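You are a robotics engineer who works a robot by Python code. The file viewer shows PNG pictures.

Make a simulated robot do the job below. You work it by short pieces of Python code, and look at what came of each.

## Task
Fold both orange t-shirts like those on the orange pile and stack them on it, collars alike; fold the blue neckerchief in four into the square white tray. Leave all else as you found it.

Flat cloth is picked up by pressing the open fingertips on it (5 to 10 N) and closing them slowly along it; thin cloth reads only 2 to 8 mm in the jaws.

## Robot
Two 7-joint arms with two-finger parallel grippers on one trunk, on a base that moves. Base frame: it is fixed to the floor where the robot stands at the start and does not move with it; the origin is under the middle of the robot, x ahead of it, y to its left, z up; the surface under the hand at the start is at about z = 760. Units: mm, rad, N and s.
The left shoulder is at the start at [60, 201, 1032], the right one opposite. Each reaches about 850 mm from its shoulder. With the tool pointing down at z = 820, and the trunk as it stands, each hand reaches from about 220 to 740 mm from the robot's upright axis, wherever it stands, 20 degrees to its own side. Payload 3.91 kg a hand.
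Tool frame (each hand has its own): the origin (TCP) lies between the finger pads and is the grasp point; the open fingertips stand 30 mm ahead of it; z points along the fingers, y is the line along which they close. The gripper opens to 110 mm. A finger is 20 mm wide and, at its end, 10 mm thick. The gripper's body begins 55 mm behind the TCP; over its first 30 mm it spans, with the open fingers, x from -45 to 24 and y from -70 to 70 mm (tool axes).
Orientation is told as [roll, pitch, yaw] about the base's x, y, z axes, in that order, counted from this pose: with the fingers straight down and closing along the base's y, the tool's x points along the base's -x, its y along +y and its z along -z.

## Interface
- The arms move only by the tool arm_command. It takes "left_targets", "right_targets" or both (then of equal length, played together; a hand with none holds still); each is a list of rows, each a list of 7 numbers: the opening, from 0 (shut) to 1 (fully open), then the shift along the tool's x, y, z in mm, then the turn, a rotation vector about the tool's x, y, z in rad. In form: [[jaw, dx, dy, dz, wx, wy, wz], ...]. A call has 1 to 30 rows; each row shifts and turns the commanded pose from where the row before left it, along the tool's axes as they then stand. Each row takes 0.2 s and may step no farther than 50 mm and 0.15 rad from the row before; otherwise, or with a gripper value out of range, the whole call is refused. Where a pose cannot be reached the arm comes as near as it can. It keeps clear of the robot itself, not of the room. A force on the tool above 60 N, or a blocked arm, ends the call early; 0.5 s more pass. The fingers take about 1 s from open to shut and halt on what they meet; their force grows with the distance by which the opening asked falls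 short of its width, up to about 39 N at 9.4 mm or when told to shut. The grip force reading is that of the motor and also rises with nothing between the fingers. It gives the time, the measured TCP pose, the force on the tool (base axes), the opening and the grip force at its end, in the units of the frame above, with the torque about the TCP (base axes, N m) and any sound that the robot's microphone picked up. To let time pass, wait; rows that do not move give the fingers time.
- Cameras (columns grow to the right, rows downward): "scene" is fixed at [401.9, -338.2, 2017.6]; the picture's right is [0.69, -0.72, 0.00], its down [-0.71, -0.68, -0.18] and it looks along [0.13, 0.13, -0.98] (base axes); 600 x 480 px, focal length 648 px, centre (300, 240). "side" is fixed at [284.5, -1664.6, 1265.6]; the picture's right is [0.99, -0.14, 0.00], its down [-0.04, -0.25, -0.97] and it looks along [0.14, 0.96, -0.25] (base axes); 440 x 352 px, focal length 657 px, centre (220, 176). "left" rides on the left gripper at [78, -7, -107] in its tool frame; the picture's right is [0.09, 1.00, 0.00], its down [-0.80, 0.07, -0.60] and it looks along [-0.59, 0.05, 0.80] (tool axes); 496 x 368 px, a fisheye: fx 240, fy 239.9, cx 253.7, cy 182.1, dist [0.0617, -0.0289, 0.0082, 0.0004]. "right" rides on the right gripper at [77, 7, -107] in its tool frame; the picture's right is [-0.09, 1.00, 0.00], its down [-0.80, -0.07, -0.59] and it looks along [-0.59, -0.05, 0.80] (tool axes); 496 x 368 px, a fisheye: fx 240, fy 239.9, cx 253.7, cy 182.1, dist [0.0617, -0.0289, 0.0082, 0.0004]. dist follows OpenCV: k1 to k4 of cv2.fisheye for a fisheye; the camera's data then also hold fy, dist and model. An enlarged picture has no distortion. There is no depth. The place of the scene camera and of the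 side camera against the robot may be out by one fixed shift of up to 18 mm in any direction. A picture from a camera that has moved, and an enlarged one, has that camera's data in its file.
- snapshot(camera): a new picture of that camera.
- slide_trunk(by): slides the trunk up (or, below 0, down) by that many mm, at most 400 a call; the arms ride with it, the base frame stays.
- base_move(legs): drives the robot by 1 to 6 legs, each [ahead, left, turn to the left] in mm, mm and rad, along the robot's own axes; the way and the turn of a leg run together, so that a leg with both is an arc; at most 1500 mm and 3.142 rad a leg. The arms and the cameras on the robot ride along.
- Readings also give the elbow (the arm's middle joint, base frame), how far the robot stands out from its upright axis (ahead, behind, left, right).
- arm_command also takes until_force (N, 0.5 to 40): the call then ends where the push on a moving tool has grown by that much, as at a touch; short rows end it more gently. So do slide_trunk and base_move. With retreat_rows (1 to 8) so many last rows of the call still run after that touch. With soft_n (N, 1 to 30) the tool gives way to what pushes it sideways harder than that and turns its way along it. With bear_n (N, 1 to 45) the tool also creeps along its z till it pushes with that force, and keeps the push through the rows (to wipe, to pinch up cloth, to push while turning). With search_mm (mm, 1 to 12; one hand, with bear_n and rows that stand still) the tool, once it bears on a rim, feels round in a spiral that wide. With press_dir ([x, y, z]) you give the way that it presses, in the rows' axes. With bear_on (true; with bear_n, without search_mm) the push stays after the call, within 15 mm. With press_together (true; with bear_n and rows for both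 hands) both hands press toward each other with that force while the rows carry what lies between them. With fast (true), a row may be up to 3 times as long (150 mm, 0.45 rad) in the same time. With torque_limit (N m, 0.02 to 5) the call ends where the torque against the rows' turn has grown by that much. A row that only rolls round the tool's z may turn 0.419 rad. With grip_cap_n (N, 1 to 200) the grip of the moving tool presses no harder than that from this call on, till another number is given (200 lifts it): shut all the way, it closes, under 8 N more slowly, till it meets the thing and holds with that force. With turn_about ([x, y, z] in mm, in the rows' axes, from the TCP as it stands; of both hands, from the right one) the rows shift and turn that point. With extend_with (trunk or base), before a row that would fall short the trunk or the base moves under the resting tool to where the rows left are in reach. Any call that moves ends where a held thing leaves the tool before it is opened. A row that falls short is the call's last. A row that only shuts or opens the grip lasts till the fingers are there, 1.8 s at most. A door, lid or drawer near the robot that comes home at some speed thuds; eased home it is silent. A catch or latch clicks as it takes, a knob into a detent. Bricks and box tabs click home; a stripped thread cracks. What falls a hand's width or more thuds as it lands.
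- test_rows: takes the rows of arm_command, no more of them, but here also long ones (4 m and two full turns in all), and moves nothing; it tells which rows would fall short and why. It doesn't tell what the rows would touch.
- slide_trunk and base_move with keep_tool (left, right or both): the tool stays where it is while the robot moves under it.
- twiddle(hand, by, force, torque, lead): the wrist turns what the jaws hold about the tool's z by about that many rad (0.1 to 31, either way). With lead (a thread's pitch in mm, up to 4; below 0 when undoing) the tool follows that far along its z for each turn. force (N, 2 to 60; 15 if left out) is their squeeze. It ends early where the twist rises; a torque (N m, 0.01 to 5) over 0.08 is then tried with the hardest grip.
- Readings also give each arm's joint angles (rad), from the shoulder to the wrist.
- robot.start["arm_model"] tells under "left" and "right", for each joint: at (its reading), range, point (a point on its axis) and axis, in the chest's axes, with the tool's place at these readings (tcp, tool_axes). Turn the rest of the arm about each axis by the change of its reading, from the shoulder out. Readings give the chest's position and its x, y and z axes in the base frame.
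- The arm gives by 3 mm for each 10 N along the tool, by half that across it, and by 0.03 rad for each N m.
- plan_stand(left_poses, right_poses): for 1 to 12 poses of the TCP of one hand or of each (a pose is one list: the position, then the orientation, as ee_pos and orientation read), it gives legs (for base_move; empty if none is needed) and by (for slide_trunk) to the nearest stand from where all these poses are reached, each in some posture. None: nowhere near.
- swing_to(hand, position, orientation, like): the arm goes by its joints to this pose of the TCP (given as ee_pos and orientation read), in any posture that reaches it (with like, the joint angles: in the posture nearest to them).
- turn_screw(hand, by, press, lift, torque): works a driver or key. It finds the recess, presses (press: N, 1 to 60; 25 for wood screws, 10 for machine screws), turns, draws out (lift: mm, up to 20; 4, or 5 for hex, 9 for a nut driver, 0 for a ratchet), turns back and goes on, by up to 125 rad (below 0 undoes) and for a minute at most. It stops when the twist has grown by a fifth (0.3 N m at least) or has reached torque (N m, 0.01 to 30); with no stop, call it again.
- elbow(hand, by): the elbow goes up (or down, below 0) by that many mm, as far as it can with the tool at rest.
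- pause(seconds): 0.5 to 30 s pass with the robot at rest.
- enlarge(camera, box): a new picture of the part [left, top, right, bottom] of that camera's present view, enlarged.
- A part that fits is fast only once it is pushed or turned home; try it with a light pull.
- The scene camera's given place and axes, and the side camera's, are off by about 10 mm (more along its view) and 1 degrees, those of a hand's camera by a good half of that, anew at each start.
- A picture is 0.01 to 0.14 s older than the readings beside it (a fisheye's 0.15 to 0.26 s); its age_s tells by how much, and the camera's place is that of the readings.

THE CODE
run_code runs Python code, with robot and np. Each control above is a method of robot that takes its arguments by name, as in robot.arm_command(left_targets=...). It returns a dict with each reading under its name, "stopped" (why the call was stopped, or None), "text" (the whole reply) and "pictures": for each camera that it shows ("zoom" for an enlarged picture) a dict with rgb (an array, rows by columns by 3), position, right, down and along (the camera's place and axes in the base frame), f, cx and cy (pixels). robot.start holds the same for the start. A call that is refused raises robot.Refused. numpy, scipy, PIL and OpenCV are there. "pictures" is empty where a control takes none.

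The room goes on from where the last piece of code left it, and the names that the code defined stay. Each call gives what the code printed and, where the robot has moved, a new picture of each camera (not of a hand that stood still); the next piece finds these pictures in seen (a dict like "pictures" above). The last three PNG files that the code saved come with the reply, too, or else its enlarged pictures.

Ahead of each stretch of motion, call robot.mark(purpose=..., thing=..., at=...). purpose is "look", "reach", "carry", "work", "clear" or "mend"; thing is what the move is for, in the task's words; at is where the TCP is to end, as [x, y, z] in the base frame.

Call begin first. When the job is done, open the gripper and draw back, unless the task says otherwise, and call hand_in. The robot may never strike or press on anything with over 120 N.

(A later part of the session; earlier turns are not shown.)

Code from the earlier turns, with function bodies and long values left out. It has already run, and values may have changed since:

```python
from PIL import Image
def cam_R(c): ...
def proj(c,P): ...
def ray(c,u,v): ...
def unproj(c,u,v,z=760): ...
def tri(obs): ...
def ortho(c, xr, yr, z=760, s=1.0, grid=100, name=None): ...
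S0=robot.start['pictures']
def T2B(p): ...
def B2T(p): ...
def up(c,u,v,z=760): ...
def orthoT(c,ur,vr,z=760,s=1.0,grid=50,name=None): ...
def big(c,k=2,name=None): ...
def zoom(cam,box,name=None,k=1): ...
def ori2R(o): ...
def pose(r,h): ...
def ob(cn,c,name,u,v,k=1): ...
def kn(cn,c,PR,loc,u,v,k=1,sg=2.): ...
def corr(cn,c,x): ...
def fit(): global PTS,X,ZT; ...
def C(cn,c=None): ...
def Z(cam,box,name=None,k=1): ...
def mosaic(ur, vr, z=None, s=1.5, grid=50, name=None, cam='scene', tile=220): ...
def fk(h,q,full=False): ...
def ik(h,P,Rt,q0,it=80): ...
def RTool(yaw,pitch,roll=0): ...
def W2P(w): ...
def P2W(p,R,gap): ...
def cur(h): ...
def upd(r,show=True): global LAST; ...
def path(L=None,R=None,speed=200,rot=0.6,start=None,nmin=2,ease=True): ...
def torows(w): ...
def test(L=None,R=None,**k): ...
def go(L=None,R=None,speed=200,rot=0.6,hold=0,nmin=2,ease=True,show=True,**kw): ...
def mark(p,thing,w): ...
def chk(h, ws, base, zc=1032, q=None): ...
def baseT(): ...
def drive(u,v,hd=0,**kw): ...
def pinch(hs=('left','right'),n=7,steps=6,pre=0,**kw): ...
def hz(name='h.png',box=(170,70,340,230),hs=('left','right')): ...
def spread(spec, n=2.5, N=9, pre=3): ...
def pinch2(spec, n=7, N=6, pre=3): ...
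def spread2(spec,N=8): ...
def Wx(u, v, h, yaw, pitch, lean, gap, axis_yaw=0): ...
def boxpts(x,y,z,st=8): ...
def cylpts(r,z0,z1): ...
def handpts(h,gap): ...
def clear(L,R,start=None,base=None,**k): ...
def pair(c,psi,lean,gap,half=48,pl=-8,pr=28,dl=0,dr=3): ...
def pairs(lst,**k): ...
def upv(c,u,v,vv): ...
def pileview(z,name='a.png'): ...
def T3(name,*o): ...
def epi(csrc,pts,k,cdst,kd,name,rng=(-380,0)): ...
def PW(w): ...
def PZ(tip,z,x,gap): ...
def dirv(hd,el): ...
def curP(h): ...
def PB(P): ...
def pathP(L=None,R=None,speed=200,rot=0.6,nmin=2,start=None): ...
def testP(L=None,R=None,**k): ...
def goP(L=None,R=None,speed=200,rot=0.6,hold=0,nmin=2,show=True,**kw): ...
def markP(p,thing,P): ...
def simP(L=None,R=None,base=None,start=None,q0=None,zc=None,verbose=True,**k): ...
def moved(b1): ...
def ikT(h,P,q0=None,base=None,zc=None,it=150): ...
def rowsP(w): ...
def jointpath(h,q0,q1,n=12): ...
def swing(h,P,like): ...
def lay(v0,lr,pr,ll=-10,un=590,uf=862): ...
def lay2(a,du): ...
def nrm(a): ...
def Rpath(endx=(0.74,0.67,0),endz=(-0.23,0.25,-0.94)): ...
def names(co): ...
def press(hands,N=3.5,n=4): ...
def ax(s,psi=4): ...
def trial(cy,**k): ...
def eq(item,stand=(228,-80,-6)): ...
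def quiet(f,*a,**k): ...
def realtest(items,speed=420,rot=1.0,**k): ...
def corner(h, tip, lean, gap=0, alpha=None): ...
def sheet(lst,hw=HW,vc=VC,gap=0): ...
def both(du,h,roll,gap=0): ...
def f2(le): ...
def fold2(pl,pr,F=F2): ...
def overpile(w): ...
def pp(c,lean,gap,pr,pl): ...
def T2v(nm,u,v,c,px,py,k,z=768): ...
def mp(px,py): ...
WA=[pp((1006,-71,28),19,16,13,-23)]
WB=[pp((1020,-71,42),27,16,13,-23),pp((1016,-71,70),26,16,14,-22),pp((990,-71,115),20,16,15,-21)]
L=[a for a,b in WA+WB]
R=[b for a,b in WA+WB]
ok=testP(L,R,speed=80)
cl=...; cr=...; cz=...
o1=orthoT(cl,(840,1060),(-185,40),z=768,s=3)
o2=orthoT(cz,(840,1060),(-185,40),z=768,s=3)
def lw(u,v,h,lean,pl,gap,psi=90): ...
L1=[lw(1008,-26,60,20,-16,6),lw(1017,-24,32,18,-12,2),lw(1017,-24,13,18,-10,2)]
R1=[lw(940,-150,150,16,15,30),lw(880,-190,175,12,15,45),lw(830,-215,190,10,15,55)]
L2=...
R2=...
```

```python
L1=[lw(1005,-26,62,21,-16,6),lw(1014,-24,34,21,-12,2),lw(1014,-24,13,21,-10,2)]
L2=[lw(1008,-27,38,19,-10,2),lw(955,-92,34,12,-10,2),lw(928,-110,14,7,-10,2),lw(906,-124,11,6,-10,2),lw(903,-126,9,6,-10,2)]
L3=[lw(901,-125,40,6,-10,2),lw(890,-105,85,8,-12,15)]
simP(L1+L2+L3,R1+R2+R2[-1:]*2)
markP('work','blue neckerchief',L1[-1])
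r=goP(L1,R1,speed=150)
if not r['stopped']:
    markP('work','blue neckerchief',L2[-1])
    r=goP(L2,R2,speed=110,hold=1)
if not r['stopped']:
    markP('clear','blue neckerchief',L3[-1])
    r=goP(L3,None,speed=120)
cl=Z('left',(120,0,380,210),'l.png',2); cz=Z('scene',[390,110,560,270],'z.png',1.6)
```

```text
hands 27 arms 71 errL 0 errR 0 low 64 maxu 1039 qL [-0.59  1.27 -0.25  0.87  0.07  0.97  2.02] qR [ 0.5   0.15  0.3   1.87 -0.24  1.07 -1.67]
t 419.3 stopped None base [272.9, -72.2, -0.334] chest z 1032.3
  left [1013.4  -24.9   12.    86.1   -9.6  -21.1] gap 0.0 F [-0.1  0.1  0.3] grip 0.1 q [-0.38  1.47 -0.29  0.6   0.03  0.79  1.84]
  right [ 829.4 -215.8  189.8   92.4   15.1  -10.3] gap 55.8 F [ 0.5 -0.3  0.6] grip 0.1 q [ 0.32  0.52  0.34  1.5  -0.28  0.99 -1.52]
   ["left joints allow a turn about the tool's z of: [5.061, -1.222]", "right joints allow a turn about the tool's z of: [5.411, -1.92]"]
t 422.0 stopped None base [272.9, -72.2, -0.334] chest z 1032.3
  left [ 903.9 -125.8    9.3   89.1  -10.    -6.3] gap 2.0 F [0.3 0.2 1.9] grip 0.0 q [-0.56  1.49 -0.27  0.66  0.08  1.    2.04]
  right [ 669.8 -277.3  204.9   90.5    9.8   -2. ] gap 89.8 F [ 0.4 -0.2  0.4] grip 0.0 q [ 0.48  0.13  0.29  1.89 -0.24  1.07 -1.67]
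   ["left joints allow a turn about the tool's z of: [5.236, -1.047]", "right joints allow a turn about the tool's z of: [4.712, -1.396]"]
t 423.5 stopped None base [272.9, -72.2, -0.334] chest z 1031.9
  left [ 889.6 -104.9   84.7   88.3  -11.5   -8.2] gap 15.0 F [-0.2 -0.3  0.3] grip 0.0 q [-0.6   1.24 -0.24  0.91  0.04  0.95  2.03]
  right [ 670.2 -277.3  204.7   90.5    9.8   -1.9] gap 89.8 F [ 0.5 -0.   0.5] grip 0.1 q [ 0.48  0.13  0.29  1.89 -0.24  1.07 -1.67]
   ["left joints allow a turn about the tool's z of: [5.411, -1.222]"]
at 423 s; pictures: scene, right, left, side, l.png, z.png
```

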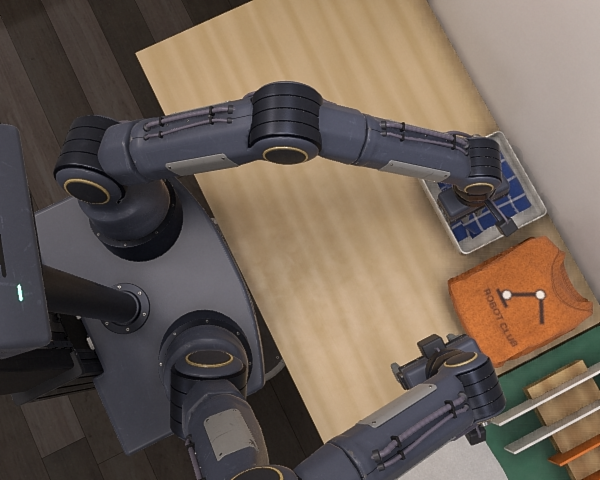

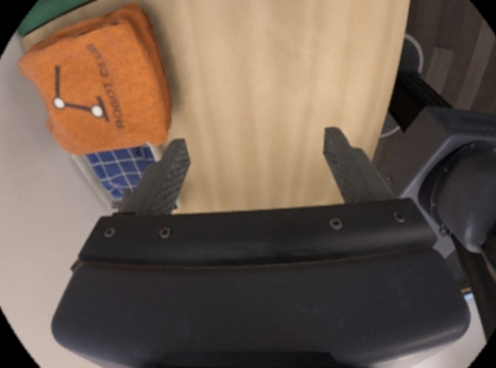

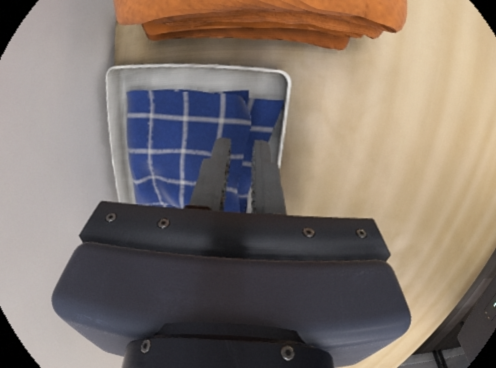

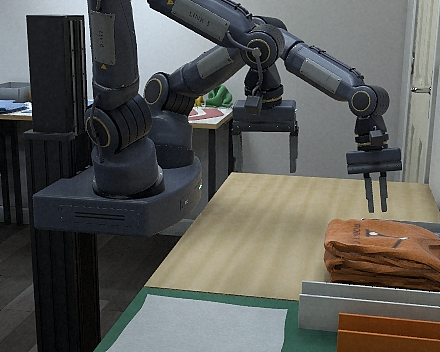

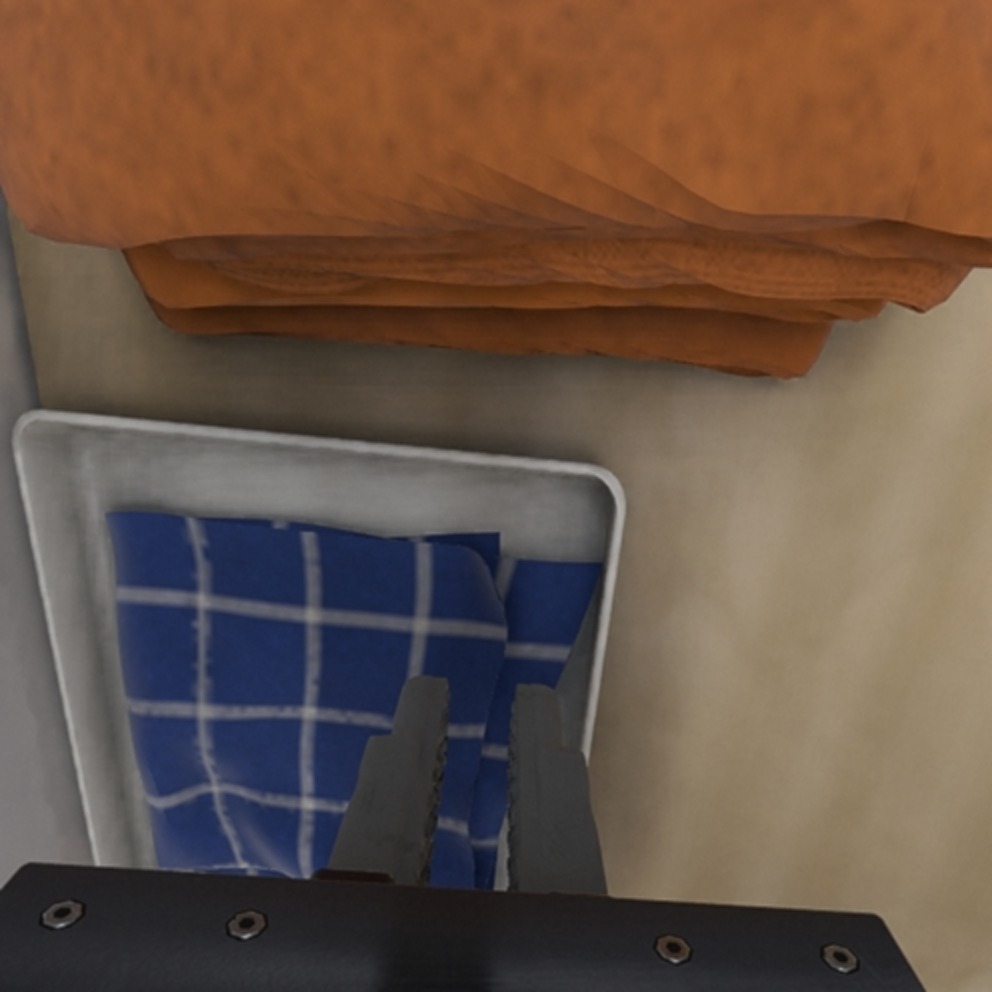

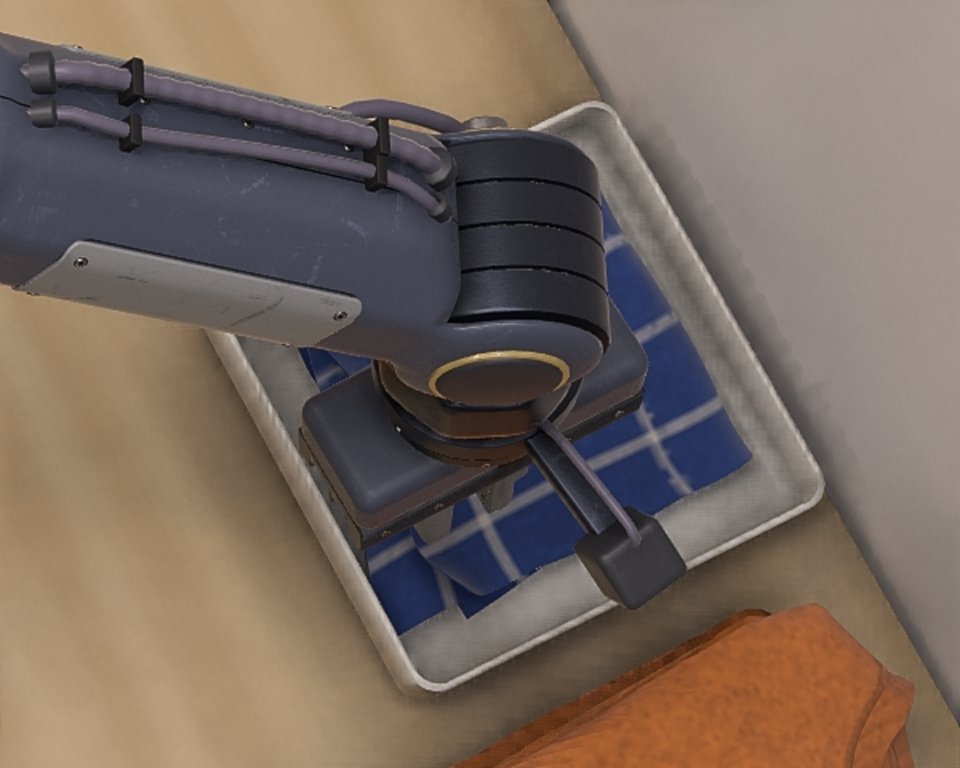

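```python
L4=[lw(840,-60,150,8,-12,45),lw(690,130,205,2,-10,90)]
simP(L4,None); ok=testP(L4,None)
if ok:
    markP('clear','blue neckerchief',L4[-1])
    r=goP(L4,None,speed=250)
im=mosaic((840,1060),(-185,40),z=768,s=4,name='m.png')
cz=Z('scene',[400,110,600,380],'z.png',2)
cs2=Z('side',[300,190,440,310],'s.png',2.2)
```

```text
hands 156 arms 205 errL 0 errR 0 low 150 maxu 934 qL [-0.59  0.34 -0.36  1.88 -0.08  0.95  1.86] qR [ 0.48  0.15  0.28  1.87 -0.24  1.07 -1.67]
10 rows: every row is in reach
t 425.7 stopped None base [272.9, -72.2, -0.334] chest z 1032.0
  left [690.2 130.2 205.2  89.8 -10.1  -1.6] gap 91.1 F [-0.1 -0.3  0.1] grip 0.1 q [-0.61  0.32 -0.37  1.9  -0.07  0.96  1.86]
  right [ 670.2 -276.8  204.9   90.5    9.7   -1.9] gap 89.8 F [ 0.7 -0.2  0.4] grip 0.1 q [ 0.48  0.13  0.29  1.88 -0.24  1.07 -1.67]
   ["left joints allow a turn about the tool's z of: [5.76, -2.269]"]
at 426 s; pictures: scene, left, side, m.png, z.png, s.png
```

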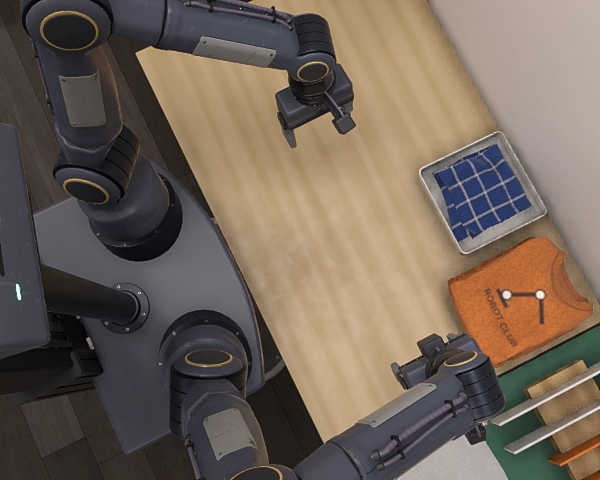

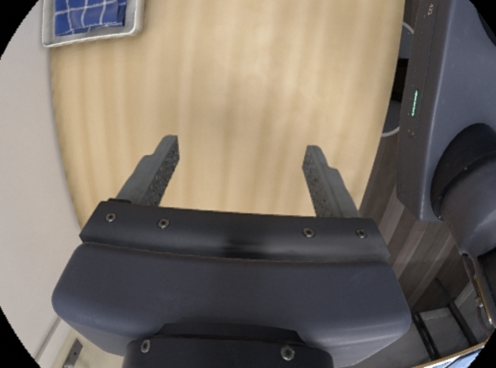

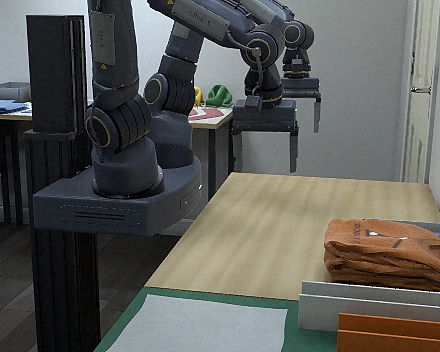

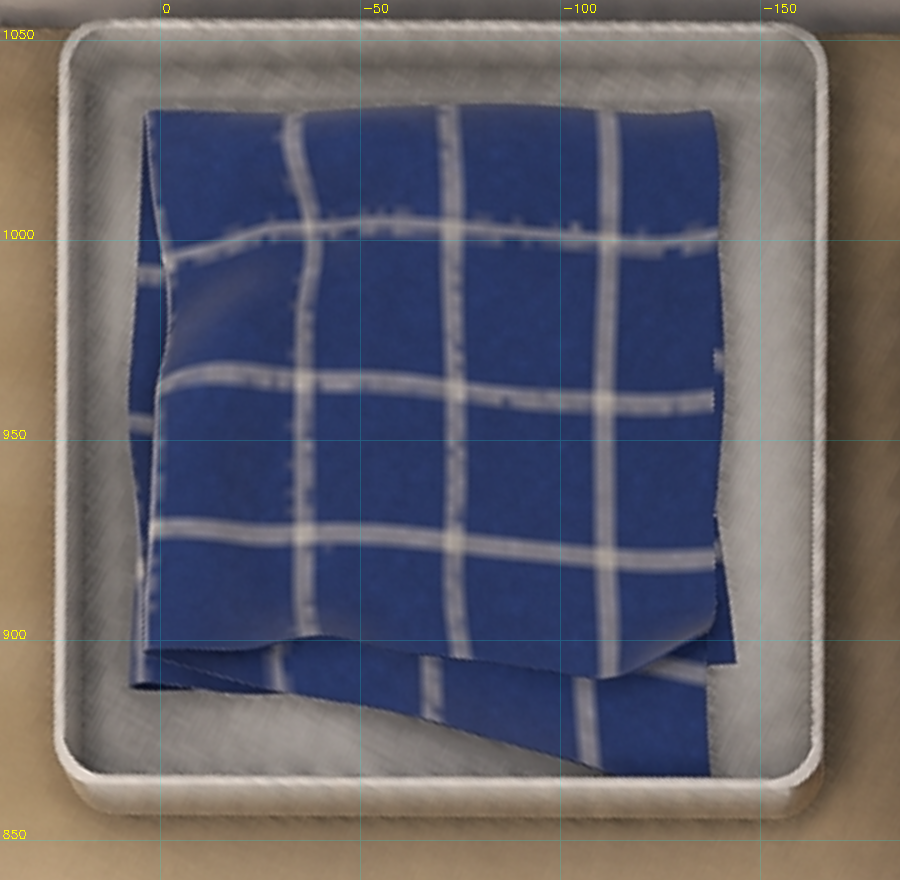

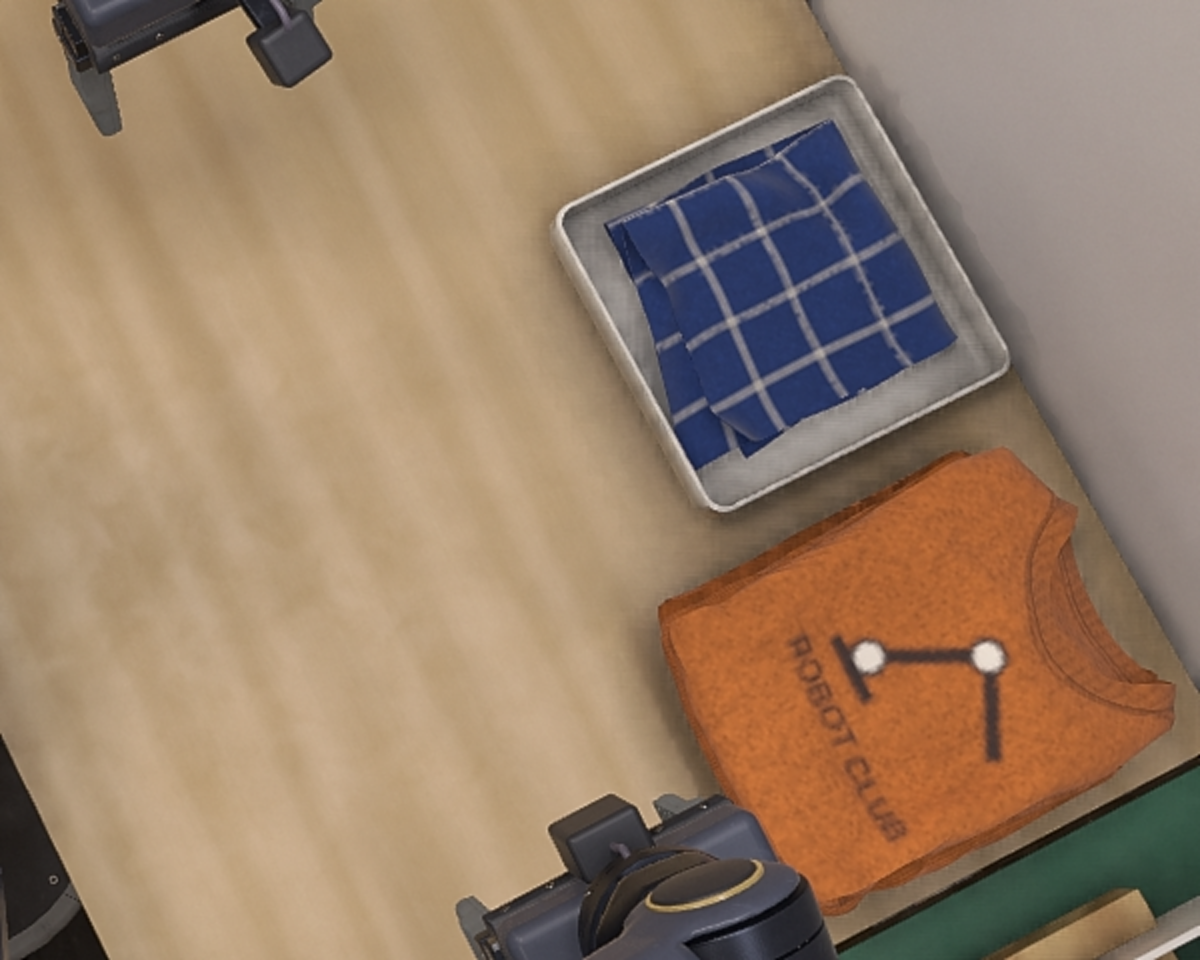

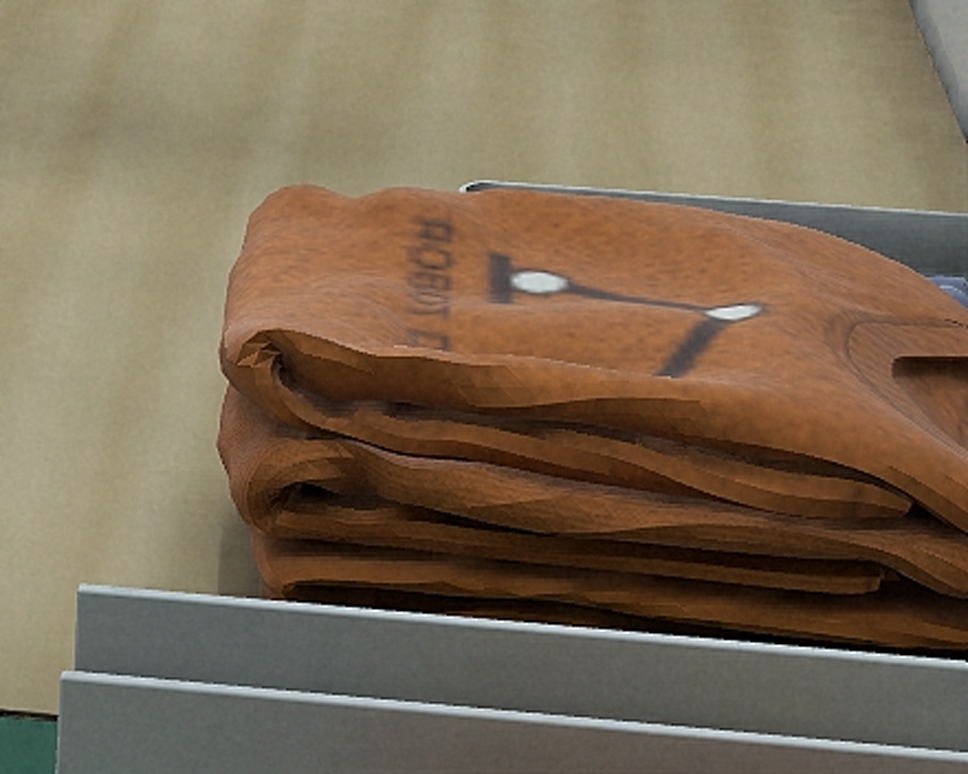

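```python
a=S0['scene']['rgb']; b=robot.snapshot(camera='scene')['pictures']['scene']['rgb']
Image.fromarray(np.hstack([a[100:,360:],b[100:,360:]])).resize((1200,950),Image.BICUBIC).save('d.png')
a=S0['side']['rgb']; b=robot.snapshot(camera='side')['pictures']['side']['rgb']
Image.fromarray(np.hstack([a,b])).resize((1500,600),Image.BICUBIC).save('e.png')
```

```text
at 426 s; pictures: d.png, e.png
```

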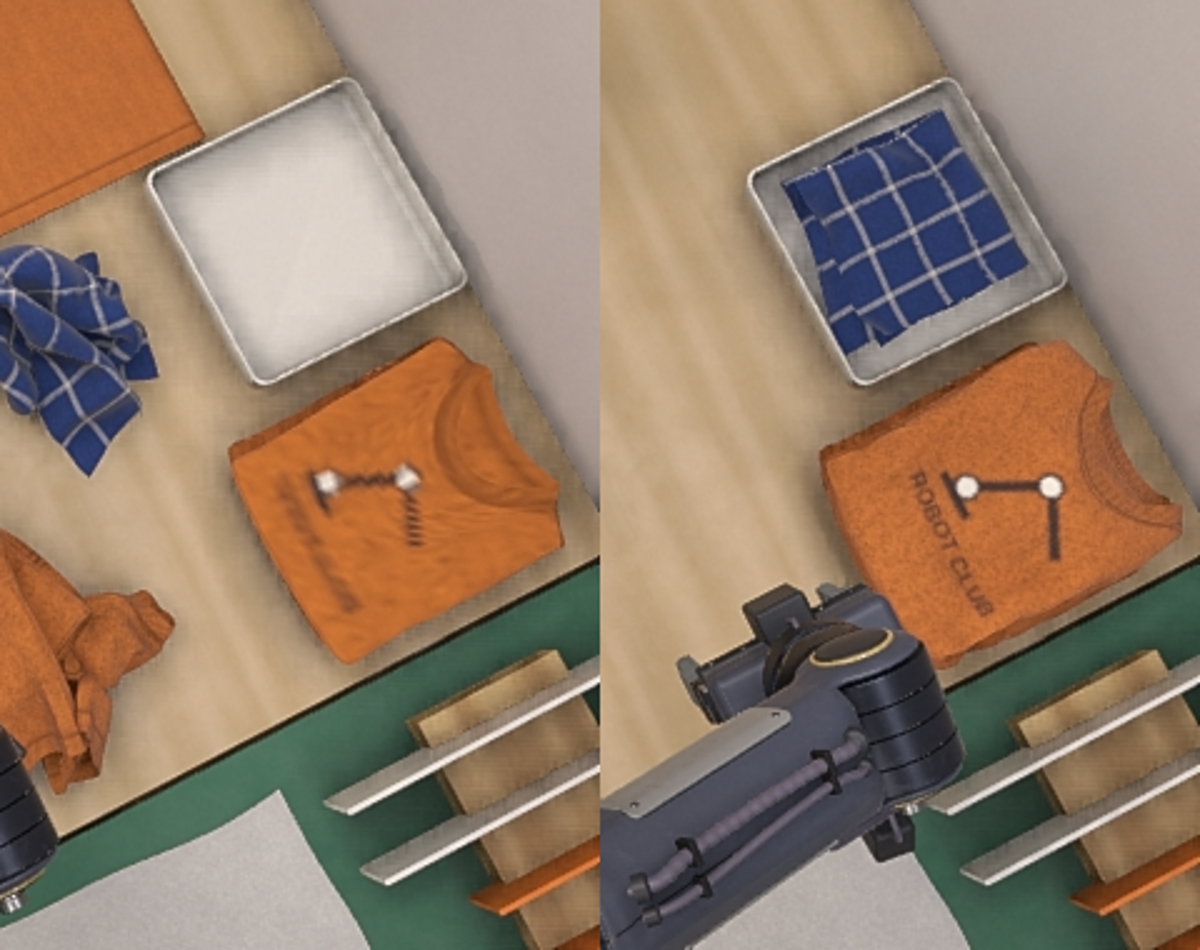

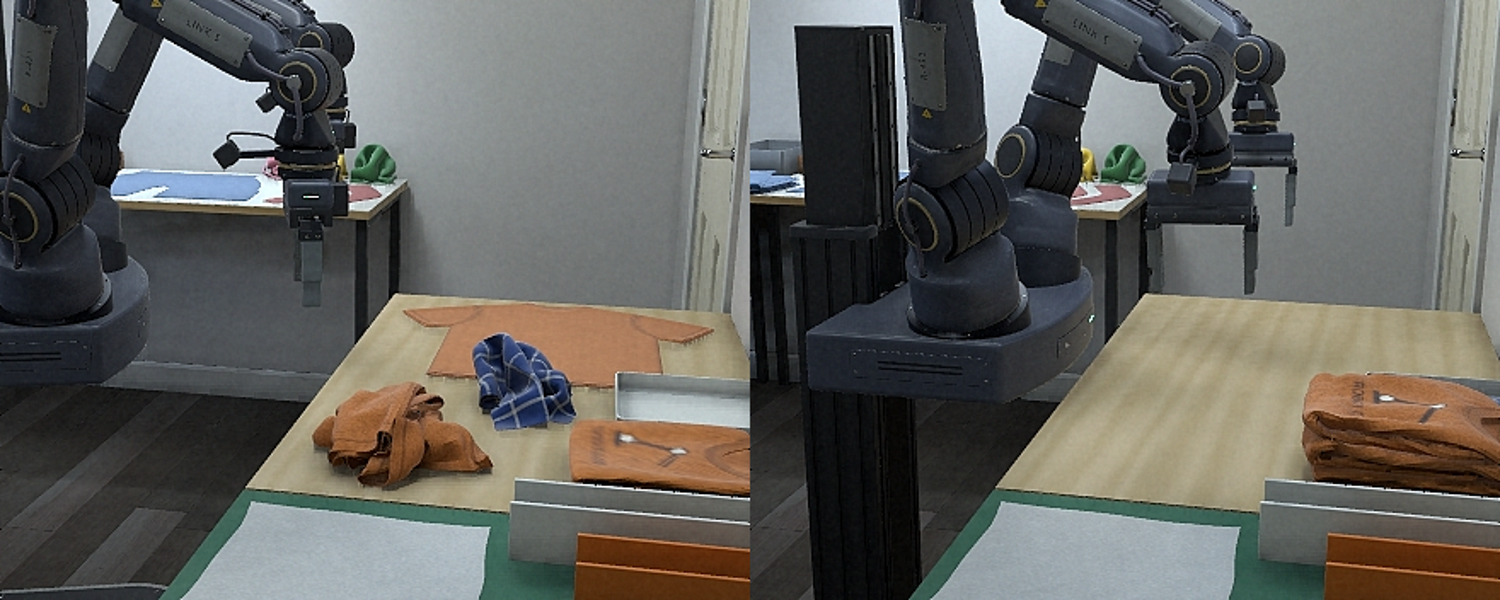

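Request:
hand_in()

```text
Handed in.
```

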